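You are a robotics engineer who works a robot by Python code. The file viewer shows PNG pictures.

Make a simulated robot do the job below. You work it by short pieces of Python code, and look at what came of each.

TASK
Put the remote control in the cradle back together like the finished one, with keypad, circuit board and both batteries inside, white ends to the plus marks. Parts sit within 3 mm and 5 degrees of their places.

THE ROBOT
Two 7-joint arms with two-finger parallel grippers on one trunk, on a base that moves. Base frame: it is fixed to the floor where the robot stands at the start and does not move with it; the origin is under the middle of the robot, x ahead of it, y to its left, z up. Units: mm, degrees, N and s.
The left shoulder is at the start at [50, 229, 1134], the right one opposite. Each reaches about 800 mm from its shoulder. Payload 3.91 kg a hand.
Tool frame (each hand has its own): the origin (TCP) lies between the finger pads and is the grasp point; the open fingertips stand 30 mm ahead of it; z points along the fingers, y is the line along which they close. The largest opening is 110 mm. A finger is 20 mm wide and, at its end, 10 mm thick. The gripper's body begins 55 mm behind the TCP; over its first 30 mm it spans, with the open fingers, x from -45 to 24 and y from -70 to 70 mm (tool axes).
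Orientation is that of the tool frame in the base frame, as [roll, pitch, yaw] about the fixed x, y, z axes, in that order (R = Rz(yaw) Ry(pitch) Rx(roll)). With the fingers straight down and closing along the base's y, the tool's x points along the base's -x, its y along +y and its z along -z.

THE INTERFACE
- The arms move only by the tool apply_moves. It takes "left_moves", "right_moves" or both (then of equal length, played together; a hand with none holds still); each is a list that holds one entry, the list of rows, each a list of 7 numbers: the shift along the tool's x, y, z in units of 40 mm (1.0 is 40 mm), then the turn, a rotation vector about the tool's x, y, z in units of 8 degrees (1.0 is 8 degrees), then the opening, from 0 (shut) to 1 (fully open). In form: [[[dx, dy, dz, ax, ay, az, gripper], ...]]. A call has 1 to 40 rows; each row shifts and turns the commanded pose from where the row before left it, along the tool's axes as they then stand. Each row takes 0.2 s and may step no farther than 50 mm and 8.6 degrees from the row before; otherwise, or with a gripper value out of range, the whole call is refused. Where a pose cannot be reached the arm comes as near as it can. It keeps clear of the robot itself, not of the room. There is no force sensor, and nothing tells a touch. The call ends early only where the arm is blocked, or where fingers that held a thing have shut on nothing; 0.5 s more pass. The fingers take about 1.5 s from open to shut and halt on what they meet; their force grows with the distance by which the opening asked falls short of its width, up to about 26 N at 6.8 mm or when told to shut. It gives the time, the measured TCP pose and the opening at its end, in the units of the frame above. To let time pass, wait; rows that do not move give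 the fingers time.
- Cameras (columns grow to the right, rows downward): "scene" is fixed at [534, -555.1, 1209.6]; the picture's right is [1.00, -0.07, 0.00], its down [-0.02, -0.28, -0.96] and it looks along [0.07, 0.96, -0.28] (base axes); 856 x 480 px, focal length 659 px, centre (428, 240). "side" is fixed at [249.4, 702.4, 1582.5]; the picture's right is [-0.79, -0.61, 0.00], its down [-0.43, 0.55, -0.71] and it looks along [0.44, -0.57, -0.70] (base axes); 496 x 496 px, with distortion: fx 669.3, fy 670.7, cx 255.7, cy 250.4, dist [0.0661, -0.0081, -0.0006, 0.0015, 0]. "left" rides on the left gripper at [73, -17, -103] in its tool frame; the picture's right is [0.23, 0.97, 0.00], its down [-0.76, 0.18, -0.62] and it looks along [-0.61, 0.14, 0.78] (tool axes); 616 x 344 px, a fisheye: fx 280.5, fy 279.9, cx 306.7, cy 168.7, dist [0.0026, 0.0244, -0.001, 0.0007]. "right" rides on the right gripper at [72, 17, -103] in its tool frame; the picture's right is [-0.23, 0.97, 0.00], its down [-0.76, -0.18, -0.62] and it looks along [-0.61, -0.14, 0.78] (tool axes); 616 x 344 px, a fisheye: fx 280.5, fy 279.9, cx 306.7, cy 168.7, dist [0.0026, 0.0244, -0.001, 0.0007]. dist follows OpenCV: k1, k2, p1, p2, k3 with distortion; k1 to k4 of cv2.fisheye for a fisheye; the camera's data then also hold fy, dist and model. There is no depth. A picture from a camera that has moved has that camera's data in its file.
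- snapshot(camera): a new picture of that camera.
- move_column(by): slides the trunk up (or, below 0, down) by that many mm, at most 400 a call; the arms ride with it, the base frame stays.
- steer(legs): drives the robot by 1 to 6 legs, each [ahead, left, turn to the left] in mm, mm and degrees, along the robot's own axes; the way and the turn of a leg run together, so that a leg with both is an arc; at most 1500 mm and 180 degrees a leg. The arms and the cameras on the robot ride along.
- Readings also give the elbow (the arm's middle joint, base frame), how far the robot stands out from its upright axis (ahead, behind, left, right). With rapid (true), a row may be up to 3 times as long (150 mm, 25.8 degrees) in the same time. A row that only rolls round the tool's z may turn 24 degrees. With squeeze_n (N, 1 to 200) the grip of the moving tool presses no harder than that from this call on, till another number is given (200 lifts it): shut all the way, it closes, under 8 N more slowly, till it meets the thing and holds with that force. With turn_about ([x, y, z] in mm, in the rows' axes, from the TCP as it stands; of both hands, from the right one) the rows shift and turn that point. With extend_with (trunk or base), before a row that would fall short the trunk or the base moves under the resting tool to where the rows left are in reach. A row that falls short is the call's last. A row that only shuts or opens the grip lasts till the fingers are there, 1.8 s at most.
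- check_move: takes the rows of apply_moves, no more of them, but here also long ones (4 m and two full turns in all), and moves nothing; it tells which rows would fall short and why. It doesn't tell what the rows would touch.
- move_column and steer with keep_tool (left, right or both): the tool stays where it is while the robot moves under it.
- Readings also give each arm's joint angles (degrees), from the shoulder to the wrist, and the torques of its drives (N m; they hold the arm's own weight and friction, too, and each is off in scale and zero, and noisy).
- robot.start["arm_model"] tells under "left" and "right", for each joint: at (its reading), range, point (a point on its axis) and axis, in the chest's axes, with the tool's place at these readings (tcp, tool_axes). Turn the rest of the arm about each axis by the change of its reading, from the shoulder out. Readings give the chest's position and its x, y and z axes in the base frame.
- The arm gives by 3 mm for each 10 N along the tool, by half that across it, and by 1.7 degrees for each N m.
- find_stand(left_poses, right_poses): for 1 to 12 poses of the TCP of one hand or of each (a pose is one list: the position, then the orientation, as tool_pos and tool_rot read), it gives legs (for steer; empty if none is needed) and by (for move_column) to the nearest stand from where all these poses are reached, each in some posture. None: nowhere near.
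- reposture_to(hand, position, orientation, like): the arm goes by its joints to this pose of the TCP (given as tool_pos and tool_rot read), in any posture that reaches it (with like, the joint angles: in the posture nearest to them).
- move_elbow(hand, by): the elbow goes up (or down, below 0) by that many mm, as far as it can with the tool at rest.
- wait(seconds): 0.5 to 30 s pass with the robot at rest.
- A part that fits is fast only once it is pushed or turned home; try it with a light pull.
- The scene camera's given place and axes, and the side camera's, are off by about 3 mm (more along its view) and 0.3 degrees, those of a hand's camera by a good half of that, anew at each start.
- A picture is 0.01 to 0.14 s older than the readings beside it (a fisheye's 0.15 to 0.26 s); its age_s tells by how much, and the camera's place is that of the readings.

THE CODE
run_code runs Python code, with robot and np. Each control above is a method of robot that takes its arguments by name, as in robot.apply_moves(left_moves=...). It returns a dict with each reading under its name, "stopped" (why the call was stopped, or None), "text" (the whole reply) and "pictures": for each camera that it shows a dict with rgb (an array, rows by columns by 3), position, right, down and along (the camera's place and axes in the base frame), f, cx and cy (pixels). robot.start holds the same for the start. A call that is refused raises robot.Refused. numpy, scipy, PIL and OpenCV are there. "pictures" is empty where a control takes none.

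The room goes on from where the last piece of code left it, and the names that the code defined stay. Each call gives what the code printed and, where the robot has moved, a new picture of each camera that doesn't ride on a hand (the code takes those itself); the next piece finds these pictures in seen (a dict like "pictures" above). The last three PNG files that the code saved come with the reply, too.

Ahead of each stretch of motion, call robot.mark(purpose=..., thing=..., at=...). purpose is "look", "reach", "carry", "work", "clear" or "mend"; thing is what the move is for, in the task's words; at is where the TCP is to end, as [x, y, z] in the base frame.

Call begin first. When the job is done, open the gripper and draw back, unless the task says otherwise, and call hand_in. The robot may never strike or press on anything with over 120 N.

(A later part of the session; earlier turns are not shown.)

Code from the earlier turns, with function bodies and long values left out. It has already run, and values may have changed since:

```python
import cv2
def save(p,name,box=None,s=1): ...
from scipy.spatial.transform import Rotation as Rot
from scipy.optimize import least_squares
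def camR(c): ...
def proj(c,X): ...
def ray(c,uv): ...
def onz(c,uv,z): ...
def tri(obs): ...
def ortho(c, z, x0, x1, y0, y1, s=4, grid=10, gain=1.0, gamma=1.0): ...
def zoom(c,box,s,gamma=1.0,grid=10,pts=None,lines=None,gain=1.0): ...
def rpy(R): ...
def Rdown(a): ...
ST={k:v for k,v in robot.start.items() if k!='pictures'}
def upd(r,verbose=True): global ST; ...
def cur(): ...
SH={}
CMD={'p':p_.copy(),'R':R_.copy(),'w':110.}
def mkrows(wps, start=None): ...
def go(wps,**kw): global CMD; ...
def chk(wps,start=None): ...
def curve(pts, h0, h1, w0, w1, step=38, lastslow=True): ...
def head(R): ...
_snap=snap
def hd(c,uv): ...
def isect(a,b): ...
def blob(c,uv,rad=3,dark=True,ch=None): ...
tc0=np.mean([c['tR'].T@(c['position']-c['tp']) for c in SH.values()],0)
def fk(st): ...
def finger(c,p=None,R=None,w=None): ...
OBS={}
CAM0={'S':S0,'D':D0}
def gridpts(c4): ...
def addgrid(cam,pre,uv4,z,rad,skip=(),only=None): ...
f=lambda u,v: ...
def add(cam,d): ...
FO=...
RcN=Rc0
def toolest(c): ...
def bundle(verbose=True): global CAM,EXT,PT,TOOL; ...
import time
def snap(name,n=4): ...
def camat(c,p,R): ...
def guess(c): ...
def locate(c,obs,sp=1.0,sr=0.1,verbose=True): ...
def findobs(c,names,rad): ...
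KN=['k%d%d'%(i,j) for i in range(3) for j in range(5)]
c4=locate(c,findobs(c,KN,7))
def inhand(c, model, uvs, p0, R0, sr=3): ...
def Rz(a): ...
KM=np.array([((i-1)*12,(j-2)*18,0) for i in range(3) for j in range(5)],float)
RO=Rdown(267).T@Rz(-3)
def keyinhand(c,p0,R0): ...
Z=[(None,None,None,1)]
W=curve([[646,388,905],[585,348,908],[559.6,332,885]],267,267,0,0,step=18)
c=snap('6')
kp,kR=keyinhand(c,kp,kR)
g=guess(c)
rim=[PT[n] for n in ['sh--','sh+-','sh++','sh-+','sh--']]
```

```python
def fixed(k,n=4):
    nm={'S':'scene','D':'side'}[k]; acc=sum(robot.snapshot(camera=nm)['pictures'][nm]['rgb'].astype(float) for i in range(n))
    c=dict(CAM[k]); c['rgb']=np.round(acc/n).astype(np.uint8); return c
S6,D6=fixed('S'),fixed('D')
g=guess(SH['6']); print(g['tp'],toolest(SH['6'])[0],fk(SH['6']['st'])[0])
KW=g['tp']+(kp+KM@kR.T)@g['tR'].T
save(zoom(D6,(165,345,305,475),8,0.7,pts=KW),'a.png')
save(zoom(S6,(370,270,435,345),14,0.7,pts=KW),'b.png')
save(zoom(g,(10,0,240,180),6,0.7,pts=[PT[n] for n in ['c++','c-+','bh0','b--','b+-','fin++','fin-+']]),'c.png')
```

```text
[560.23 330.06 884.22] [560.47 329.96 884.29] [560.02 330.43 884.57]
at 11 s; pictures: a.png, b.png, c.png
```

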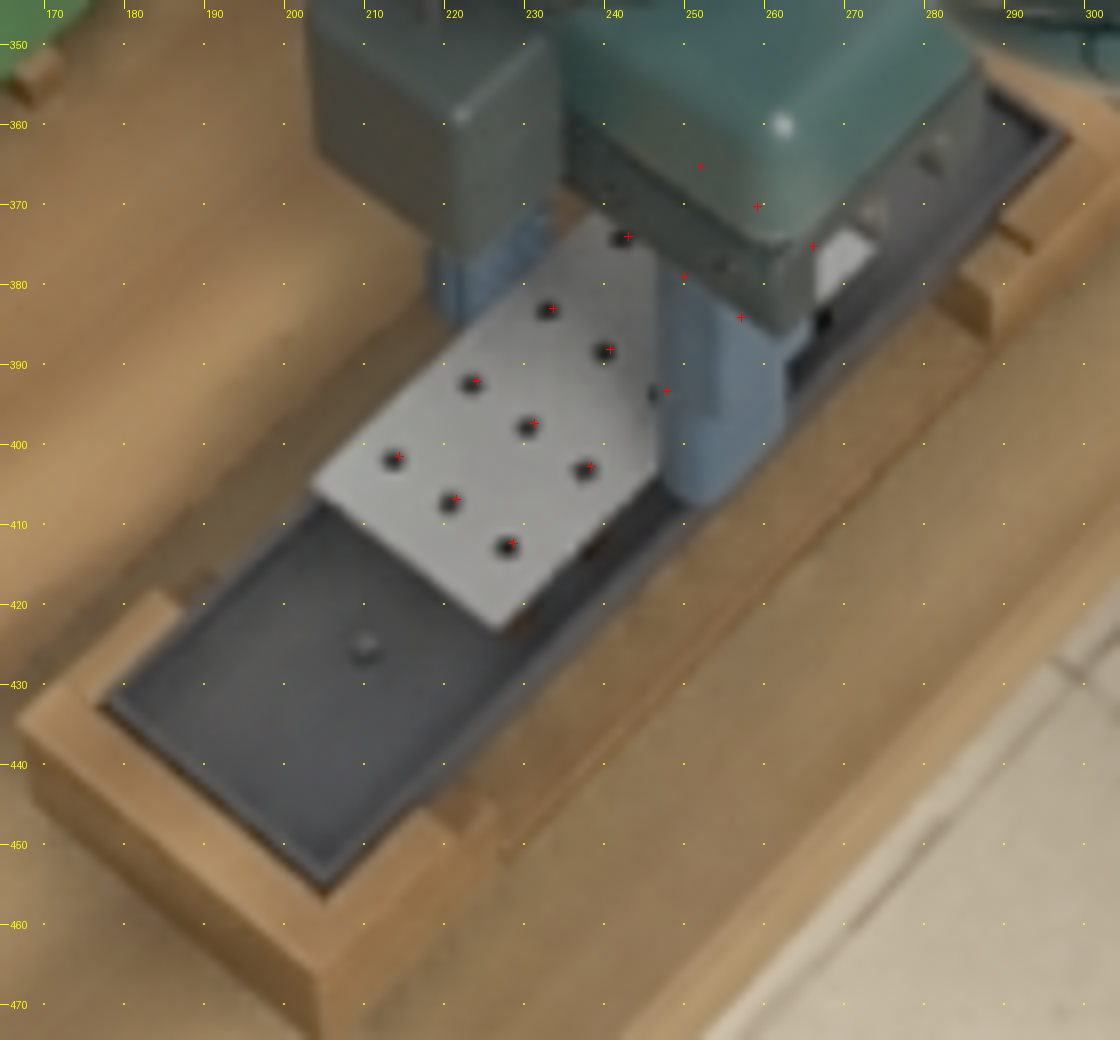

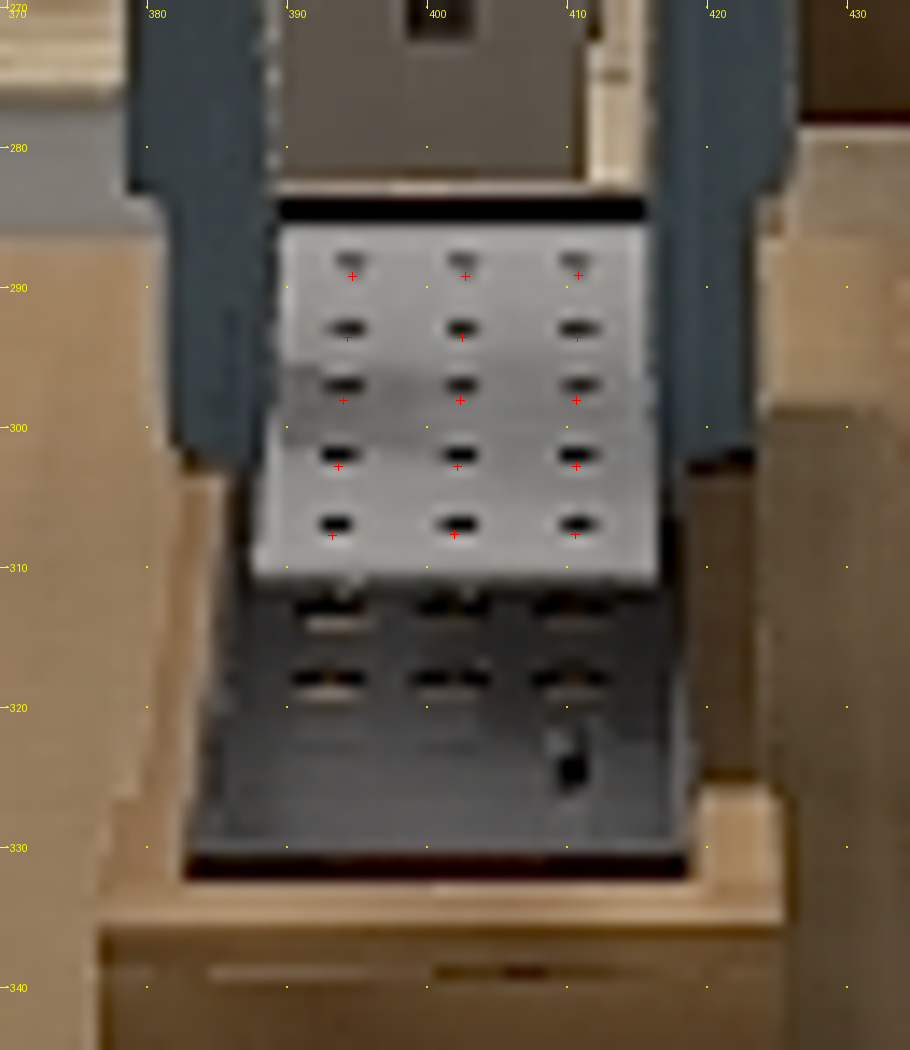

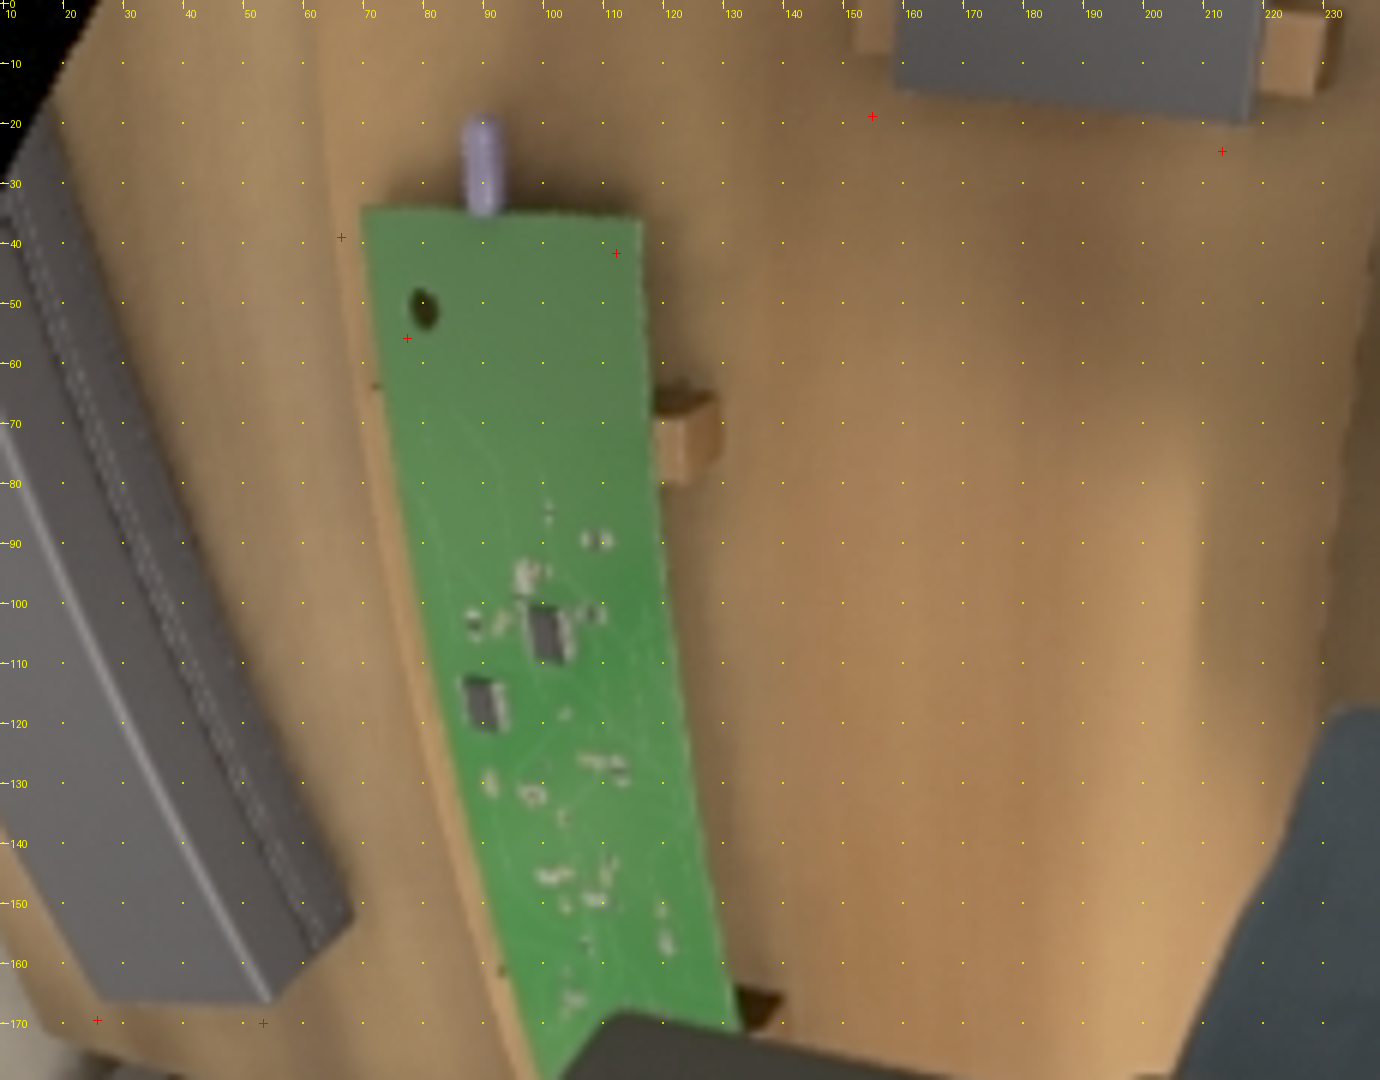

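```python
print({k:c['age_s'] for k,c in SH.items()})
def snap(name,n=4,wait=True):
    if wait: upd(robot.wait(seconds=0.5),False)
    c=_snap(name); acc=c['rgb'].astype(float)
    for i in range(n-1): acc+=robot.snapshot(camera='left')['pictures']['left']['rgb']
    c['rgb']=np.round(acc/n).astype(np.uint8); c['cmd']=dict(CMD)
    print('snap',name,'read',c['tp'],'cam',toolest(c)[0],'fk',fk(c['st'])[0],'cmd',CMD['p'],'w',c['w'],'tau',ST['left_joint torques']); return c
c=snap('7'); g=guess(c)
save(zoom(g,(10,0,240,180),6,0.7,pts=[PT[n] for n in ['c++','c-+','bh0','b--','b+-','fin++','fin-+']]),'c.png')
save(zoom(g,(230,0,410,220),6,0.7,lines=[rim]),'a.png')
```

```text
{'0': 0.16, '1': 0.178, '2': 0.159, '3': 0.164, '4': 0.169, '5': 0.174, '6': 0.182}
snap 7 read [560.2 330.  883.8] cam [560.45 330.04 884.28] fk [560.13 330.98 884.65] cmd [559.6 332.  885. ] w 38.4 tau [2.07, 11.64, 4.45, -0.31, 0.0, 0.04, -0.04]
at 11 s; pictures: scene, side, c.png, a.png
```

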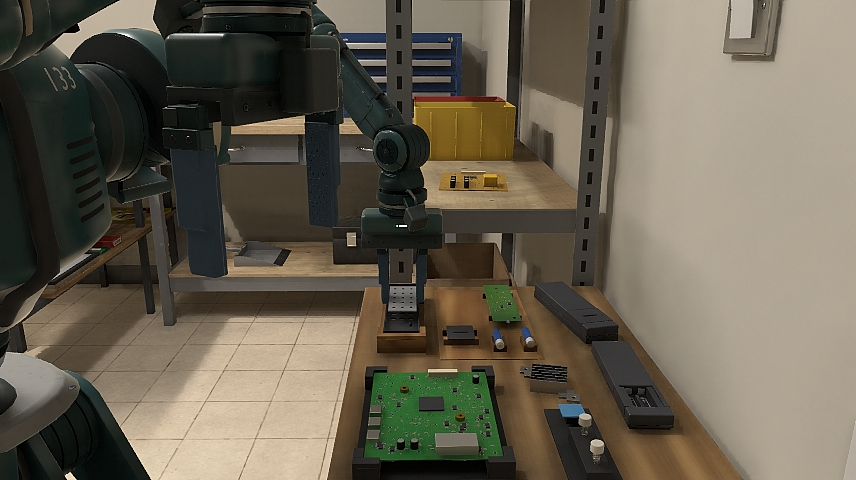

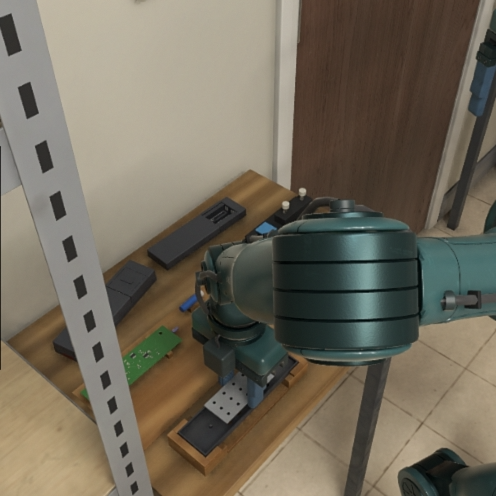

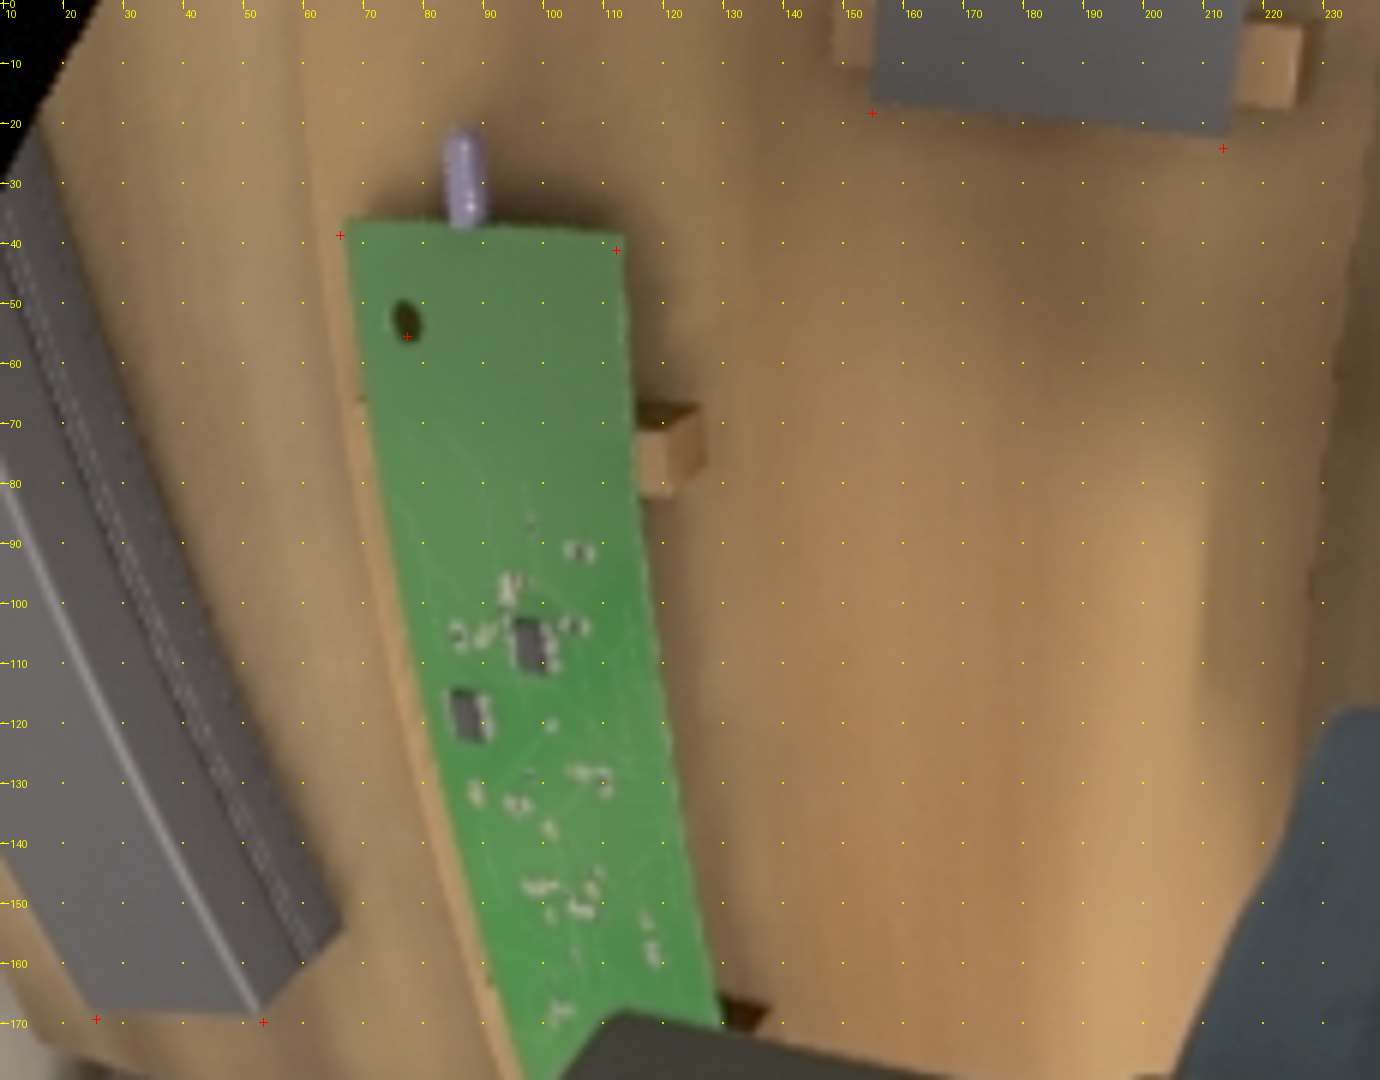

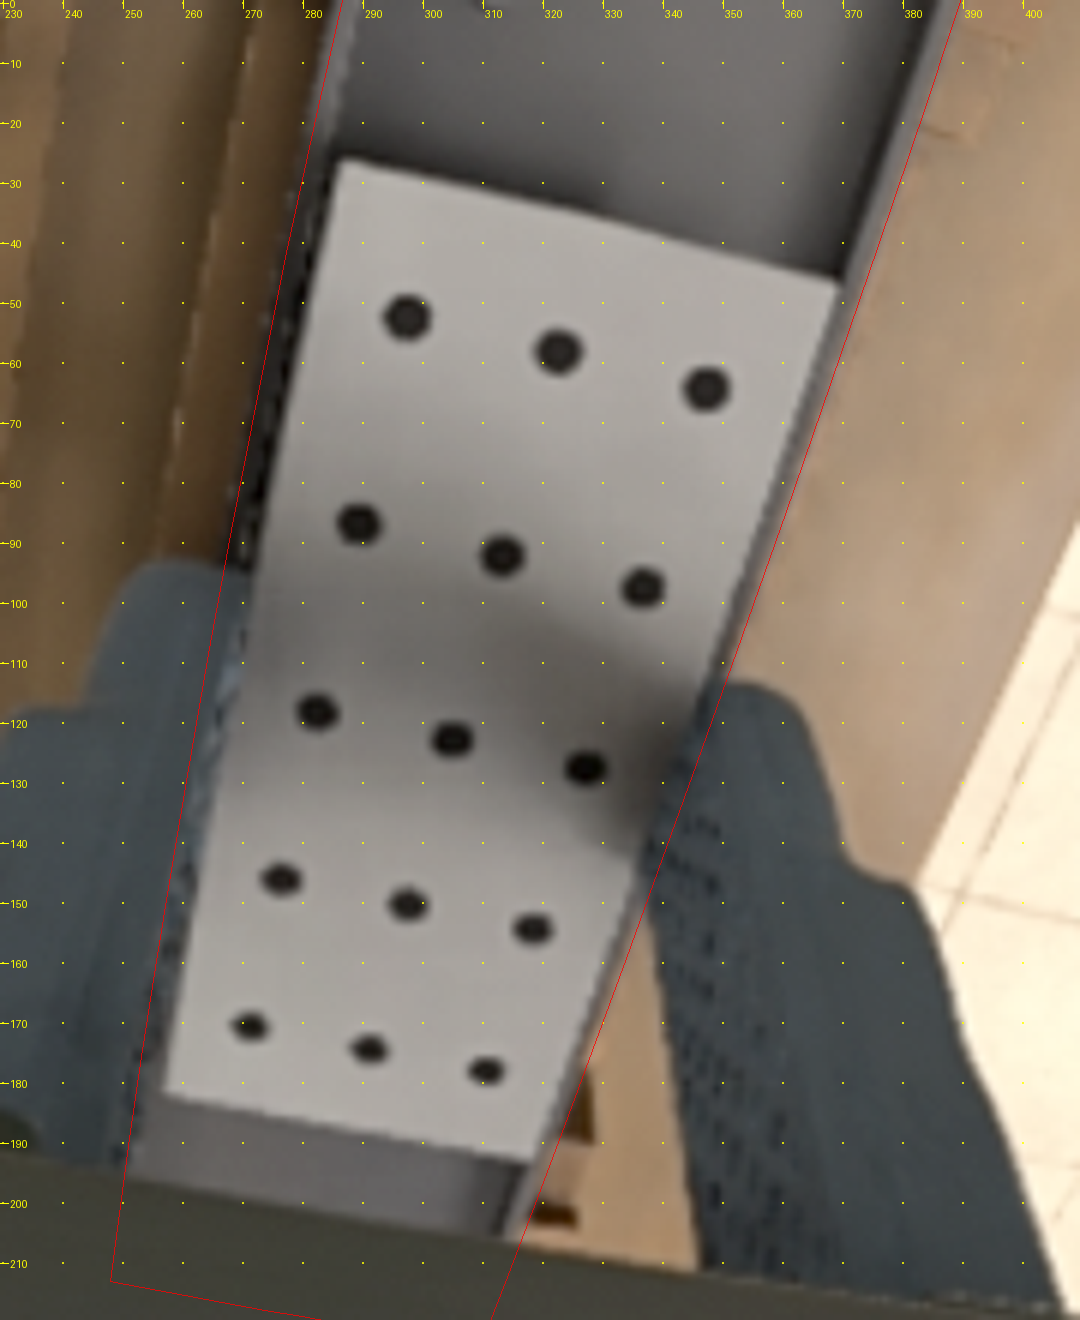

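```python
STALE={'1':2,'2':6,'3':6,'4':4,'6':6}
def bundle(verbose=True,show=True):
    global PT,CAM,EXT,TOOL,GR
    shots=[k for k in SH if sum(1 for (cm,n) in OBS if cm==k)>=3]
    CAM0.update(SH)
    isg=lambda n:n[0] in GR and n[1:].isdigit()
    names=sorted({n for cm,n in OBS if not isg(n)})
    names=[n for n in names if sum(1 for cm,m in OBS if m==n)>=2]
    X0=[PT[n] if n in PT else tri([(CAM0[cm],uv) for (cm,m),uv in OBS.items() if m==n])[0] for n in names]
    gk=list(GR); o1=20+4*len(gk); o2=o1+6*len(shots)
    x0=np.r_[np.zeros(18),[10,0],np.ravel([GR[k] for k in gk]),np.zeros(6*len(shots)),np.ravel(X0)]
    pri={}
    for k in shots:
        c=SH[k]; a,Ra=toolest(c); b,Rb=fk(c['st'])
        pri[k]=((a+c['tp']+2*b)/4,Rot.from_matrix([Ra,c['tR'],Rb]).mean().as_matrix())
    by={}
    for (cm,n),uv in OBS.items():
        if (n in names or isg(n)) and (cm in shots or cm in ('S','D')): by.setdefault(cm,[]).append((n,uv))
    def unpack(x):
        cams={};tools={}
        for i,k in enumerate('SD'):
            c=dict(CAM0[k]); M=camR(c)@Rot.from_rotvec(x[6*i+3:6*i+6],degrees=True).as_matrix().T
            c['position']=c['position']+x[6*i:6*i+3]; c['right'],c['down'],c['along']=M; cams[k]=c
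        tc=tc0+x[12:15]; Rc=RcN@Rot.from_rotvec(x[15:18],degrees=True).as_matrix().T
        for i,k in enumerate(shots):
            d=x[o1+6*i:o1+6+6*i]; p=pri[k][0]+d[:3]; R=Rot.from_rotvec(d[3:],degrees=True).as_matrix()@pri[k][1]
            c=dict(SH[k]); c['position']=p+R@tc; c['right'],c['down'],c['along']=Rc@R.T; c['tp']=p;c['tR']=R; cams[k]=c; tools[k]=(p,R)
        pt={n:x[o2+3*i:][:3] for i,n in enumerate(names)}
        for m,pre in enumerate(gk):
            g=x[20+4*m:24+4*m]
            a=np.radians(g[3]);ex=np.array([np.cos(a),np.sin(a),0]);ey=np.array([-np.sin(a),np.cos(a),0])
            for i in range(3):
                for j in range(5): pt['%s%d%d'%(pre,i,j)]=g[:3]+ex*(i-1)*12+ey*(j-2)*18
        return cams,tools,pt,(tc,Rc)
    sgs=np.concatenate([np.array([.6,.6,.6,.08,.08,.08])*STALE.get(k,1) for k in shots])
    def res(x,rep=False):
        cams,tools,pt,(tc,Rc)=unpack(x); r=[]
        for cm,l in by.items():
            e=proj(cams[cm],np.array([pt[n] for n,_ in l]))-np.array([uv for _,uv in l])
            sg=np.array([0.3 if (n[1:].isdigit() or n[:2] in('bh','ic')) else 0.6 for n,_ in l])[:,None]*(1.3 if cm=='S' else 1)
            r.append((e/sg).ravel())
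            if rep: print(cm,len(l),'rms %.2f'%np.sqrt((e**2).mean()),[(l[i][0],e[i]) for i in range(len(l)) if np.abs(e[i]).max()>1.0])
        hc=dict(SH['0']);hc['position']=tc;hc['right'],hc['down'],hc['along']=Rc
        e=proj(hc,np.array([(sx*x[18],s*(w/2+x[19]),30) for w,s,sx,uv in FO]))-np.array([o[3] for o in FO]); r.append(e.ravel()/1.0)
        r.append(x[:18]/np.array([3,3,3,.3,.3,.3]*2+[1.8]*3+[.2]*3))
        r.append((x[18:20]-[10,0]))
        r.append(x[o1:o2]/sgs)
        return np.concatenate(r)
    s=least_squares(res,x0,loss='soft_l1',f_scale=2.5,max_nfev=25); x=s.x
    CAM,TOOL,PT,EXT=unpack(x)
    for m,k in enumerate(gk): GR[k]=x[20+4*m:24+4*m]
    if verbose:
        res(x,True); print('S',x[:6],'D',x[6:12],'hand',x[12:20],EXT[0]); print(GR)
        for i,k in enumerate(shots): print(k,TOOL[k][0],'-read',TOOL[k][0]-SH[k]['tp'],'-fk',TOOL[k][0]-fk(SH[k]['st'])[0],'-cmd',TOOL[k][0]-SH[k].get('cmd',{'p':SH[k]['tp']})['p'],rpy(TOOL[k][1]))
        if show:
            for n in names: print(n,PT[n])
    return x
GR={'k':[646,388,827,-3],'h':[560,332,841,-3],'q':[560,331,858,-3]}
for n,(X,uv) in zip(KN,findobs(SH['4'],KN,7)): OBS[('4',n)]=uv
for n,(X,uv) in zip(KN,findobs(SH['5'],KN,7)): OBS[('5',n)]=uv; OBS[('7','q'+n[1:])]=blob(SH['7'],uv,7)
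for n,X in zip(KN,KW):
    OBS[('S','q'+n[1:])]=blob(S6,proj(S6,X)+[0,-.7],2.0)
    if n[1:] in ('21','22','23','24','12','13','14','03','04'): OBS[('D','q'+n[1:])]=blob(D6,proj(D6,X)+[-.7,.4],3)
del OBS[('D','q21')]
add('7',{'b--':(113.3,38.7),'b+-':(67,35.8),'c-+':(214.3,22.2),'c++':(155,16.3),'fin++':(24.5,168),'fin-+':(52.5,168.3)}); OBS[('7','bh0')]=blob(SH['7'],(77.3,53),5.5)
add('6',{'b--':(116.4,36),'b+-':(69.7,33.6),'c-+':(218,20),'c++':(158.5,14.2),'fin++':(26.5,166.3),'fin-+':(54.3,166.3)}); OBS[('6','bh0')]=blob(SH['6'],(80.2,51),5.5)
add('3',{'fin++':f(176,302),'fin-+':f(281,295)})
# chips: refine by matching rectified patches
def patch(c,X,h=7,s=4):
    t=(np.arange(2*h*s+1)/s-h); Xg,Yg=np.meshgrid(X[0]+t,X[1]+t); uv=proj(c,np.stack([Xg,Yg,np.full_like(Xg,X[2])],-1)).astype(np.float32)
    return cv2.GaussianBlur(cv2.remap(c['rgb'],uv[...,0],uv[...,1],cv2.INTER_CUBIC),(0,0),1.5)
def match(cref,c,X,h=7,m=4,s=4):
    A=patch(cref,X,h,s);B=patch(c,X,h+m,s); M=cv2.matchTemplate(B,A,cv2.TM_CCOEFF_NORMED); j,i=np.unravel_index(M[1:-1,1:-1].argmax(),M[1:-1,1:-1].shape); i+=1;j+=1
    di=.5*(M[j,i-1]-M[j,i+1])/(M[j,i-1]-2*M[j,i]+M[j,i+1]); dj=.5*(M[j-1,i]-M[j+1,i])/(M[j-1,i]-2*M[j,i]+M[j+1,i])
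    d=np.array([(i+di)/s-m,(j+dj)/s-m,0]); return proj(c,X+d),M[j,i],d
for n,uv in {'ic0':f(498,91),'ic1':f(446,129),'ic2':f(478,228)}.items():
    X=onz(CAM['3'],uv,830.8); OBS[('3',n)]=np.array(uv)
    for k in ['2','6','7']:
        if (k,n)==('2','ic2'): continue
        u,sc,d=match(CAM['3'],CAM[k] if k in CAM else guess(SH[k]),X,h=5,m=6); print(n,k,sc,d)
        if sc>.6: OBS[(k,n)]=u
t=time.time(); xb=bundle(); print(time.time()-t)
```

```text
ic0 2 0.8723153 [-0.16 -0.01  0.  ]
ic0 6 0.85968 [-3.28 -3.98  0.  ]
ic0 7 0.83546525 [-0.26 -1.79  0.  ]
ic1 2 0.85221493 [-0.22 -0.5   0.  ]
ic1 6 0.8866269 [-3.35 -4.14  0.  ]
ic1 7 0.9004483 [-0.27 -1.96  0.  ]
ic2 6 0.90653723 [-3.4  -4.59  0.  ]
ic2 7 0.9267083 [-0.3  -1.99  0.  ]
S 55 rms 0.24 []
D 57 rms 0.15 []
0 42 rms 0.18 []
2 32 rms 0.14 []
3 28 rms 0.18 []
1 10 rms 0.26 []
4 15 rms 0.08 []
5 15 rms 0.11 []
7 25 rms 0.12 []
6 10 rms 0.12 []
S [-1.65 -0.87 -1.63 -0.21 -0.08 -0.21] D [-1.12 -0.21 -2.34  0.06  0.08 -0.05] hand [-2.06  0.91  0.88  0.13 -0.03 -0.17  9.87  1.07] [  70.33  -15.63 -102.45]
{'k': array([646.35, 386.98, 827.28,  -2.9 ]), 'h': array([559.53, 331.1 , 841.62,  -3.05]), 'q': array([560.33, 330.54, 858.88,  -2.77])}
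0 [ 407.87  327.74 1147.5 ] -read [ 0.57 -0.36  0.9 ] -fk [-0.17  0.33 -0.68] -cmd [ 0.57 -0.36  0.9 ] [-179.94    0.05  179.96]
1 [ 655.04  104.35 1148.22] -read [ 1.04 -0.75  0.22] -fk [ 0.34 -0.53 -0.1 ] -cmd [ 1.04 -0.75  0.22] [-179.92    0.17  151.55]
2 [639.3  314.37 945.02] -read [-0.6  -2.43  0.82] -fk [ 0.48 -1.59  1.68] -cmd [-0.7  -0.63  0.02] [179.94  -0.11 -93.46]
3 [644.99 383.09 891.21] -read [-0.61 -0.71 -0.59] -fk [-0.35 -0.2  -0.25] -cmd [-0.01 -1.41  1.21] [179.76   0.27 -92.74]
4 [645.83 387.98 854.21] -read [-0.57  0.78  0.31] -fk [-0.5   0.82  0.8 ] -cmd [-0.47 -0.12  0.41] [179.84   0.05 -92.73]
5 [646.23 387.22 853.28] -read [-0.07  0.12 -0.72] -fk [-0.1   0.05 -0.13] -cmd [-0.07 -0.88 -0.52] [179.9   -0.02 -92.85]
6 [561.8  331.92 885.84] -read [1.6  2.12 2.04] -fk [1.78 1.5  1.27] -cmd [ 2.2  -0.08  0.84] [-179.98    0.04  -92.79]
7 [560.19 330.82 884.76] -read [-0.01  0.82  0.96] -fk [ 0.06 -0.16  0.11] -cmd [ 0.59 -1.18 -0.24] [179.91   0.   -92.78]
b+- [728.41 300.43 830.56]
b-- [687.72 302.67 830.44]
bh0 [720.33 312.81 830.85]
bh1 [714.12 430.97 831.21]
bs++ [848.49 207.85 837.7 ]
bs+- [831.85  30.61 838.85]
bs-+ [802.68 211.64 838.18]
bs-- [785.71  35.03 838.07]
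c++ [655.59 288.08 831.53]
c+- [653.48 244.29 831.36]
c-+ [618.88 289.84 831.13]
c-- [616.9  246.23 831.56]
fin++ [818.06 420.24 845.24]
fin+- [847.94 244.6  845.32]
fin-+ [773.16 412.69 844.81]
fin-- [802.64 237.5  844.46]
ic0 [709.05 353.35 831.54]
ic1 [722.82 364.43 831.53]
ic2 [713.7  392.01 831.35]
sh++ [587.95 419.86 845.49]
sh+- [578.27 240.75 846.75]
sh-+ [539.89 422.47 845.63]
sh-- [530.8  242.7  846.25]
tray-- [603.57 208.78 821.4 ]
2.6969497203826904
at 11 s; pictures: none, as the robot has not moved
```

```python
r=go([(CMD['p']+[-.8,.55,-8.2],Rdown(266.77),None,4.5)]); c=snap('8'); kp,kR=keyinhand(c,kp,kR)
def track(cref,c,Xs,h=6,m=4,thr=.7):
    g=guess(c); o=[]
    for X in Xs:
        u,sc,d=match(cref,g,np.array(X,float),h,m)
        if sc>thr: o.append((np.array(X,float),u))
        else: print('weak',X,sc)
    return o
c8=locate(c,track(CAM['7'],c,[PT[n] for n in ['c++','c-+','bh0','b--','b+-','ic0','ic1','ic2','fin-+']]))
print('keypad',c8['tp']+c8['tR']@kp,rpy(c8['tR']@kR),'holes',GR['h'])
save(zoom(c8,(230,0,410,220),6,0.7,lines=[[PT[n] for n in ['sh--','sh+-','sh++','sh-+','sh--']]]),'a.png')
```

```text
t 12.1 stop None pos [557.6, 332.9, 879.1] rot [179.9, 0.1, -92.8] w 38.4 
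 q [23.0, 122.3, -62.3, 126.6, 97.3, -45.5, 125.6] tau [1.22, 9.88, 4.0, -0.07, 0.05, 0.03, -0.01] elbow [379.9, 448.6, 1278.2] chest [140.1, 9.3, 1133.5]
 rows 2 cmd [558.8  332.55 876.8 ] meas-cmd [-1.2   0.35  2.3 ] [0.11 0.09 0.43]
snap 8 read [557.6 332.9 879.1] cam [559.91 332.34 876.46] fk [559.18 331.69 877.63] cmd [558.8  332.55 876.8 ] w 38.4 tau [1.66, 10.6, 3.81, 0.27, 0.08, 0.1, -0.04]
in hand [ 0.23 -0.19 25.96] rot [-0.35 -0.   -0.01] rms 0.09
tool [558.92 331.88 878.12] rpy [179.94   0.05 -92.88] -cmd [ 0.12 -0.67  1.32] d [ 0.02 -0.42  0.39 -0.03 -0.01 -0.04] rms 0.12
keypad [559.07 331.67 852.16] [ 0.06  0.41 -2.86] holes [559.53 331.1  841.62  -3.05]
at 13 s; pictures: scene, side, a.png
```

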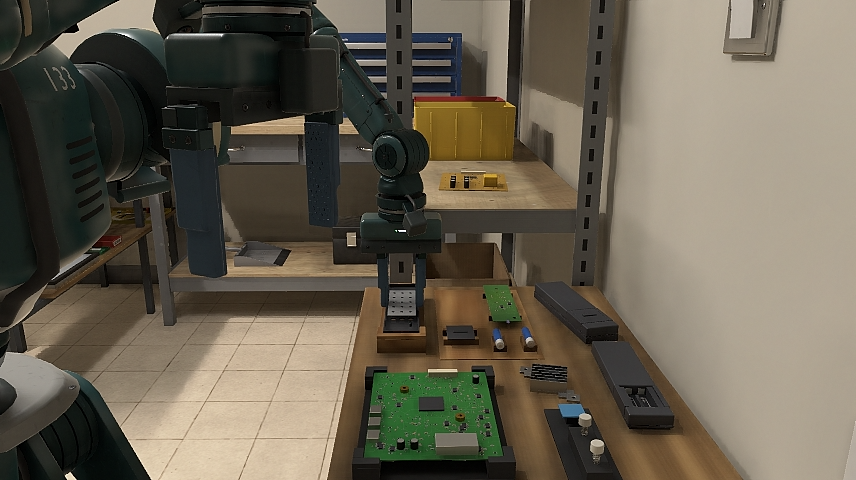

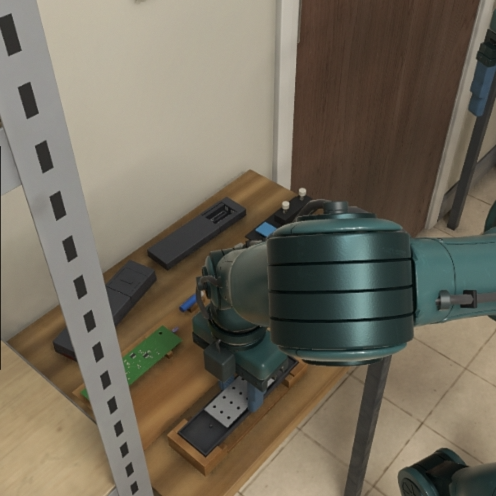

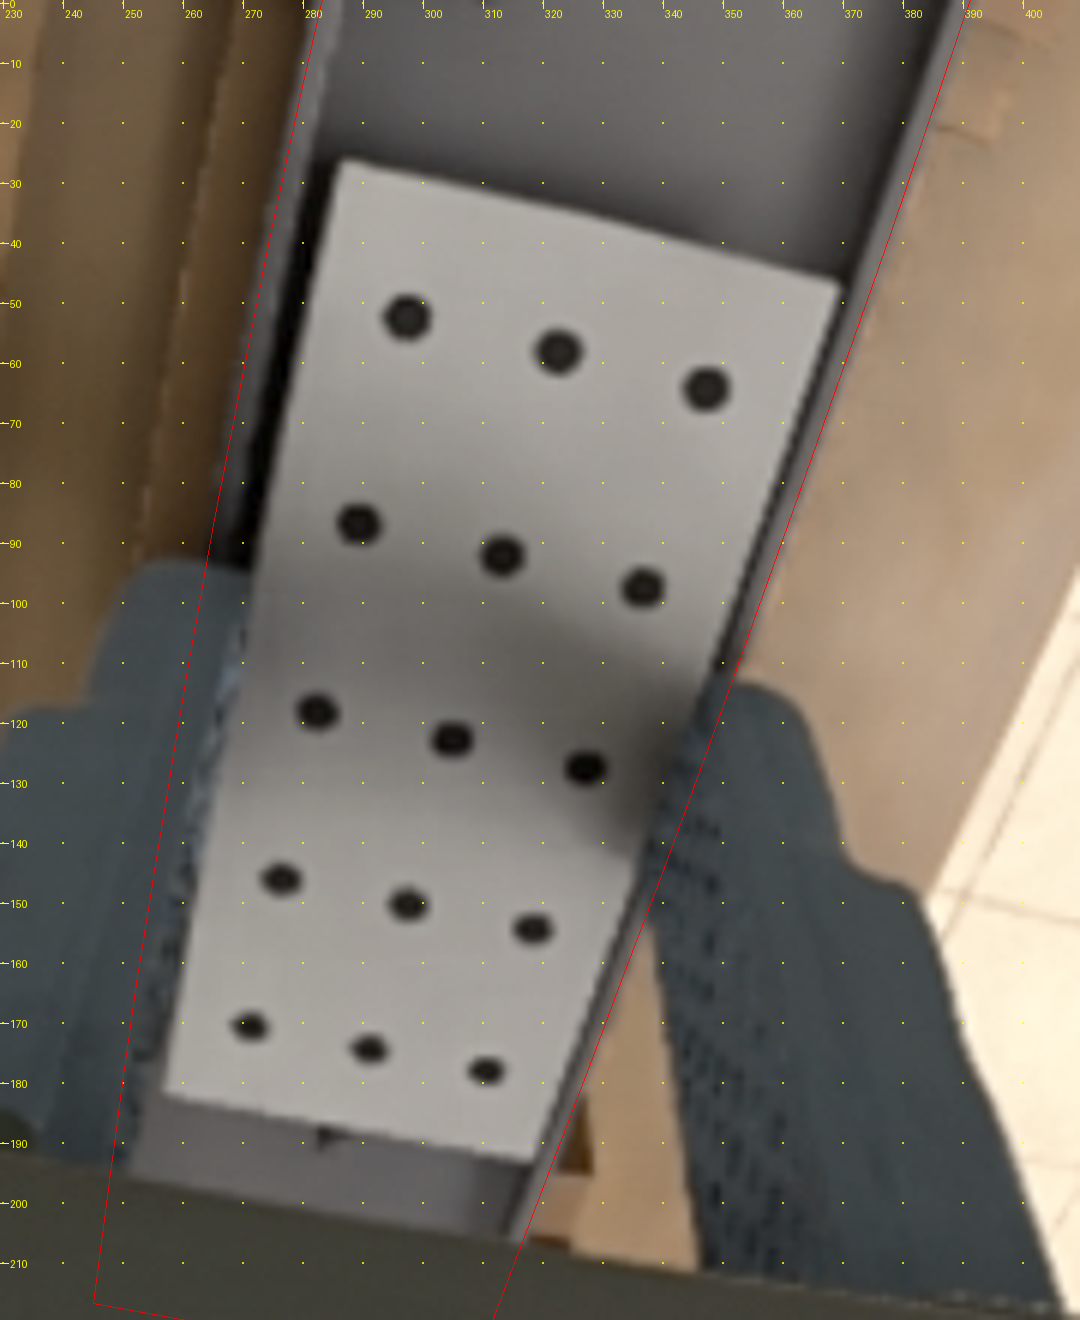

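```python
r=go([(CMD['p']+[0.1,-0.2,1.6],Rdown(266.7),None,4.5)]); c=snap('9'); kp,kR=keyinhand(c,kp,kR)
c9=locate(c,track(CAM['7'],c,[PT[n] for n in ['c++','c-+','bh0','b--','b+-','ic0','ic1','ic2','fin-+']]))
kw=c9['tp']+c9['tR']@kp
print('keypad',kw,rpy(c9['tR']@kR),'holes',GR['h'])
if np.linalg.norm((kw-GR['h'][:3])[:2])<0.4:
    robot.mark(purpose='clear',thing='keypad',at=[559.5,331,878])
    r=go([(None,None,46,1)]); c=snap('10')
    c10=locate(c,track(CAM['7'],c,[PT[n] for n in ['c++','c-+','bh0','b--','b+-','ic0','ic1','ic2','fin-+']]))
    save(zoom(c10,(230,0,410,220),6,0.7,pts=[PT['h'+n[1:]]+[0,0,1.8] for n in KN]),'a.png')
```

```text
t 13.0 stop None pos [557.6, 332.9, 879.2] rot [-179.9, 0.1, -93.3] w 38.4 
 q [23.0, 122.4, -62.4, 126.7, 97.4, -45.5, 125.1] tau [2.46, 12.19, 4.1, -0.02, 0.06, -0.09, -0.09] elbow [379.9, 448.6, 1278.2] chest [140.4, 9.3, 1133.3]
 rows 1 cmd [558.9  332.35 878.4 ] meas-cmd [-1.3   0.55  0.8 ] [ 0.09 -0.11 -0.  ]
snap 9 read [557.6 332.9 879.2] cam [558.72 332.36 876.77] fk [558.88 331.76 877.78] cmd [558.9  332.35 878.4 ] w 38.4 tau [1.91, 11.02, 4.47, -0.28, -0.01, 0.03, -0.04]
in hand [ 0.23 -0.19 25.95] rot [-0.34  0.   -0.02] rms 0.09
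tool [558.8  332.06 877.89] rpy [-179.95    0.02  -93.41] -cmd [-0.1  -0.29 -0.51] d [ 0.4  -0.28 -0.03 -0.03  0.   -0.01] rms 0.09
keypad [559.   331.82 851.94] [ 0.01  0.29 -3.4 ] holes [559.53 331.1  841.62  -3.05]
at 14 s; pictures: scene, side
```

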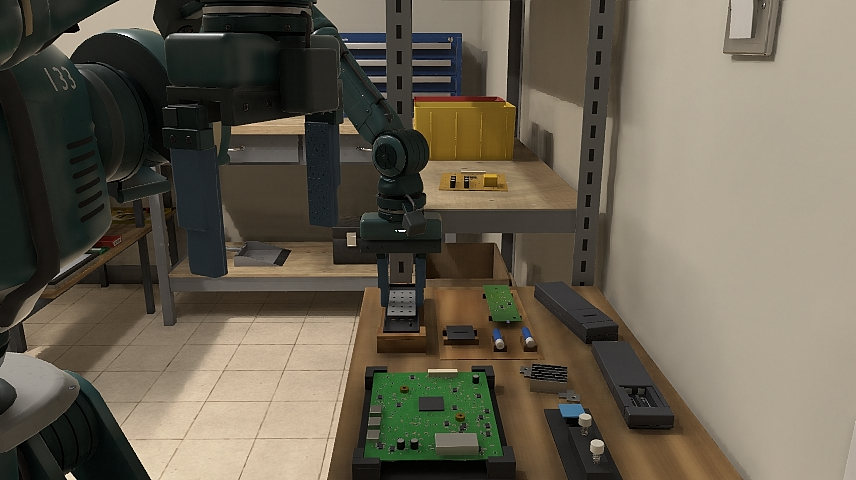

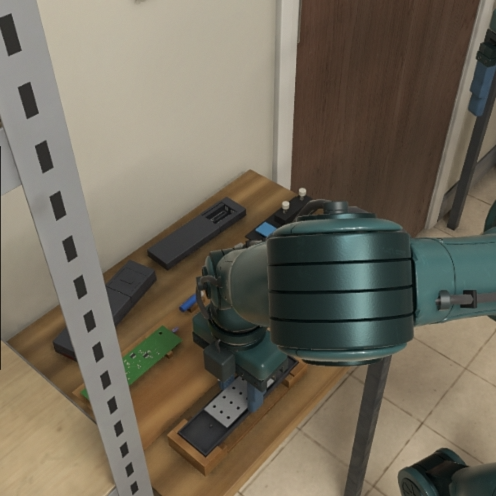

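```python
REF=['c++','c-+','bh0','b--','b+-','ic0','ic1','ic2','fin-+']
r=go([(CMD['p']+[0.55,-0.7,0.3],Rdown(266.9),None,4.5)]); c=snap('9b'); kp,kR=keyinhand(c,kp,kR)
c9=locate(c,track(CAM['7'],c,[PT[n] for n in REF]))
kw=c9['tp']+c9['tR']@kp
print('keypad',kw,rpy(c9['tR']@kR),'holes',GR['h'])
if np.linalg.norm((kw-GR['h'][:3])[:2])<0.45:
    robot.mark(purpose='clear',thing='keypad',at=[559.5,331,878])
    r=go([(None,None,46,1)]); c=snap('10')
    c10=locate(c,track(CAM['7'],c,[PT[n] for n in REF]))
    save(zoom(c10,(230,0,410,220),6,0.7,pts=[PT['h'+n[1:]]+[0,0,1.8] for n in KN]),'a.png')
```

```text
t 14.0 stop None pos [560.2, 330.8, 878.8] rot [-179.9, 0.2, -92.9] w 38.4 
 q [23.0, 122.3, -61.9, 126.7, 97.5, -45.9, 125.7] tau [1.7, 11.23, 4.59, -0.69, 0.05, -0.04, -0.01] elbow [379.9, 448.6, 1278.2] chest [140.5, 9.4, 1133.4]
 rows 1 cmd [559.45 331.65 878.7 ] meas-cmd [ 0.75 -0.85  0.1 ] [ 0.19 -0.11  0.2 ]
snap 9b read [560.1 330.9 878.6] cam [560.44 330.92 879.35] fk [559.35 330.77 878.38] cmd [559.45 331.65 878.7 ] w 38.4 tau [2.22, 11.56, 4.48, -0.42, -0.03, 0.02, -0.03]
in hand [ 0.24 -0.19 25.94] rot [-0.36  0.02 -0.02] rms 0.09
tool [559.84 330.88 878.81] rpy [179.99   0.12 -92.88] -cmd [ 0.39 -0.77  0.11] d [-0.13  0.01  0.03 -0.04  0.    0.01] rms 0.12
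keypad [560.02 330.69 852.88] [ 0.1   0.37 -2.87] holes [559.53 331.1  841.62  -3.05]
at 15 s; pictures: scene, side
```

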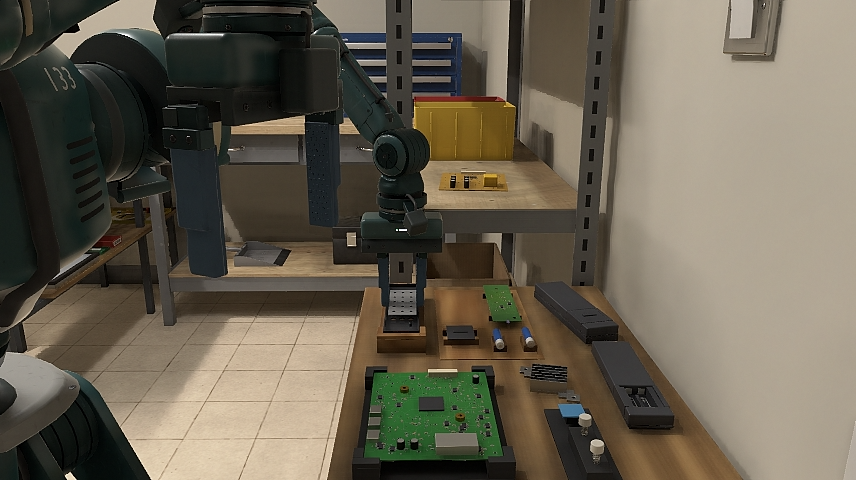

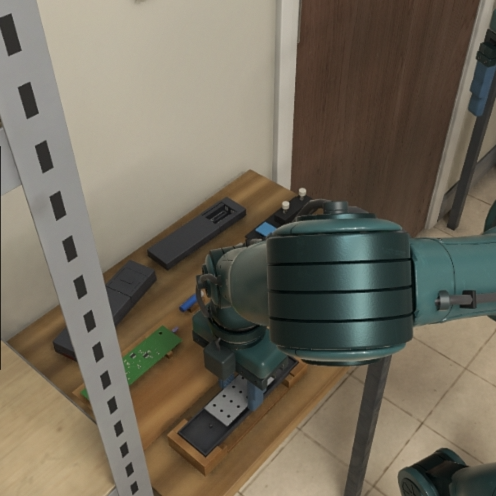

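```python
r=go([(CMD['p']+[-0.4,0.35,-0.5],Rdown(266.82),None,4.5)]+Z+[(None,None,46,1)]); c=snap('10')
c10=locate(c,track(CAM['7'],c,[PT[n] for n in REF]))
save(zoom(c10,(230,0,410,220),6,0.7,pts=[PT['h'+n[1:]]+[0,0,1.8] for n in KN]),'a.png')
def fitgrid(c,z0):
    uv=[blob(c,proj(c,PT['h'+n[1:]]+[0,0,z0]),7) for n in KN]
    p,R=inhand(c,KM,uv,c['tR'].T@(GR['h'][:3]+[0,0,z0]-c['tp']),RO); print('keypad',c['tp']+c['tR']@p,rpy(c['tR']@R),'holes',GR['h'])
fitgrid(c10,1.8)
```

```text
t 15.4 stop None pos [559.3, 330.5, 877.0] rot [-180.0, 0.1, -92.9] w 46.5 
 q [22.9, 122.2, -62.0, 126.7, 97.3, -45.8, 125.8] tau [1.74, 11.12, 4.41, -0.41, -0.04, 0.03, -0.01] elbow [379.9, 448.6, 1278.2] chest [140.4, 9.5, 1133.4]
 rows 3 cmd [559.05 332.   878.2 ] meas-cmd [ 0.25 -1.5  -1.2 ] [ 0.1  -0.01  0.28]
snap 10 read [559.2 330.5 876.9] cam [559.54 331.7  877.57] fk [559.42 330.61 877.69] cmd [559.05 332.   878.2 ] w 46.5 tau [2.12, 11.81, 4.37, -0.2, 0.02, 0.02, -0.04]
tool [559.68 330.89 877.88] rpy [-179.96    0.05  -92.92] -cmd [ 0.63 -1.11 -0.32] d [ 0.3  -0.05  0.5  -0.05 -0.01  0.02] rms 0.12
in hand [ 0.1  -0.25 34.69] rot [ 0.08  0.21 -0.03] rms 0.07
keypad [559.95 330.8  843.19] [-0.16 -0.12 -2.88] holes [559.53 331.1  841.62  -3.05]
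at 16 s; pictures: scene, side, a.png
```

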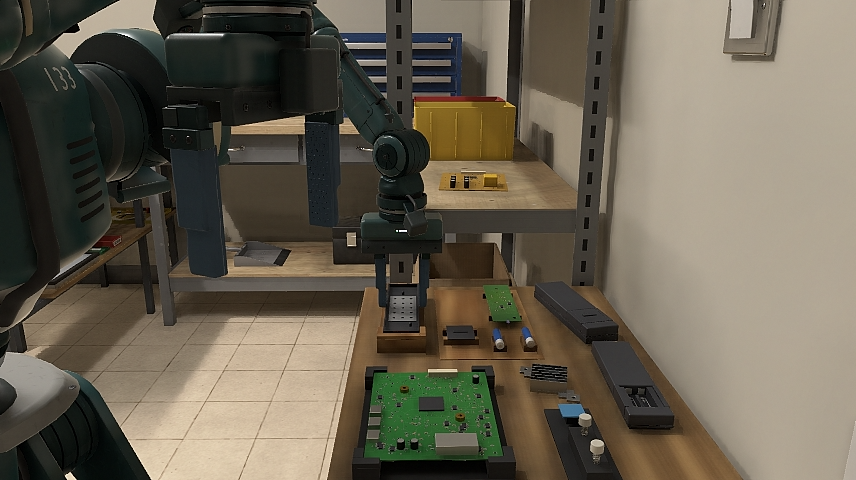

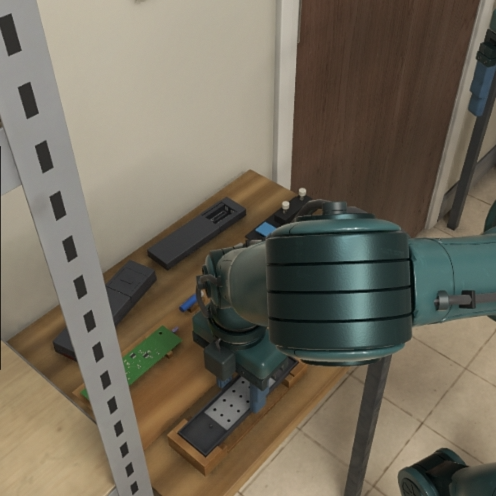

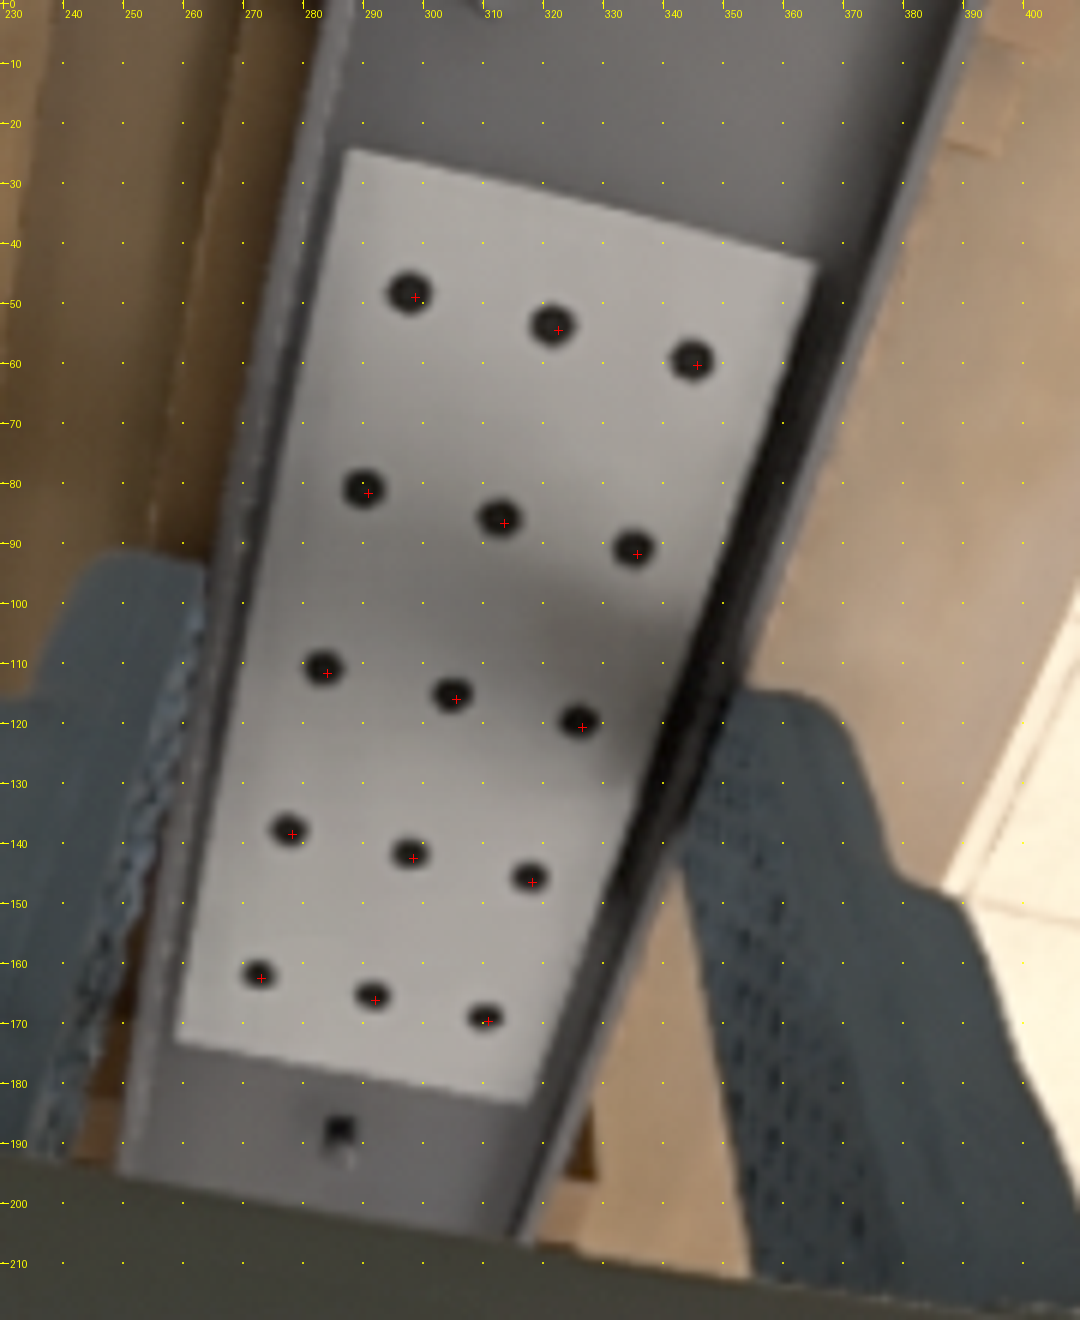

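```python
for X,uv in track(CAM['7'],SH['10'],[PT[n] for n in REF]):
    n=[n for n in REF if np.allclose(PT[n],X)][0]; OBS[('10',n)]=uv
GR['m']=[560,330.8,843.2,-2.9]
for n in KN: OBS[('10','m'+n[1:])]=blob(c10,proj(c10,PT['h'+n[1:]]+[0,0,1.6]),7)
robot.mark(purpose='reach',thing='circuit board',at=[712,373,858])
W=curve([[560,332,915],[690,367,918],[711.6,373,884]],266.82,266.75,46,56,step=26)
r=go(W); c=snap('11')
c11=locate(c,track(CAM['3'],c,[PT[n] for n in ['ic0','ic1','ic2','fin-+']])+track(CAM['7'],c,[PT[n] for n in ['fin++']]))
save(c,'a.png',s=2.4)
save(np.hstack([zoom(CAM['2'],(398,26,422,50),20,0.8),zoom(CAM['3'],(415,123,439,147),20,0.8),zoom(c10,(274,177,298,201),20,0.8)]),'b.png')
```

```text
t 17.8 stop None pos [712.7, 371.2, 884.9] rot [179.8, 0.2, -93.1] w 54.6 
 q [18.6, 99.1, -39.1, 89.2, 99.3, -70.4, 108.4] tau [5.0, 15.51, 6.61, -0.25, -0.08, 0.07, -0.01] elbow [440.8, 455.3, 1173.4] chest [140.3, 9.4, 1133.4]
 rows 7 cmd [711.6 373.  884. ] meas-cmd [ 1.1 -1.8  0.9] [0.21 0.19 0.15]
snap 11 read [712.5 370.8 884.8] cam [713.07 371.97 883.6 ] fk [712.29 372.1  883.84] cmd [711.6 373.  884. ] w 54.6 tau [5.58, 16.07, 6.55, -0.35, 0.01, 0.06, -0.05]
weak [773.16 412.69 844.81] -0.23617433
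tool [711.93 372.47 883.56] rpy [179.99   0.38 -92.74] -cmd [ 0.33 -0.53 -0.44] d [-0.69  0.85 -0.52  0.02 -0.08  0.39] rms 0.57
at 18 s; pictures: scene, side, a.png, b.png
```

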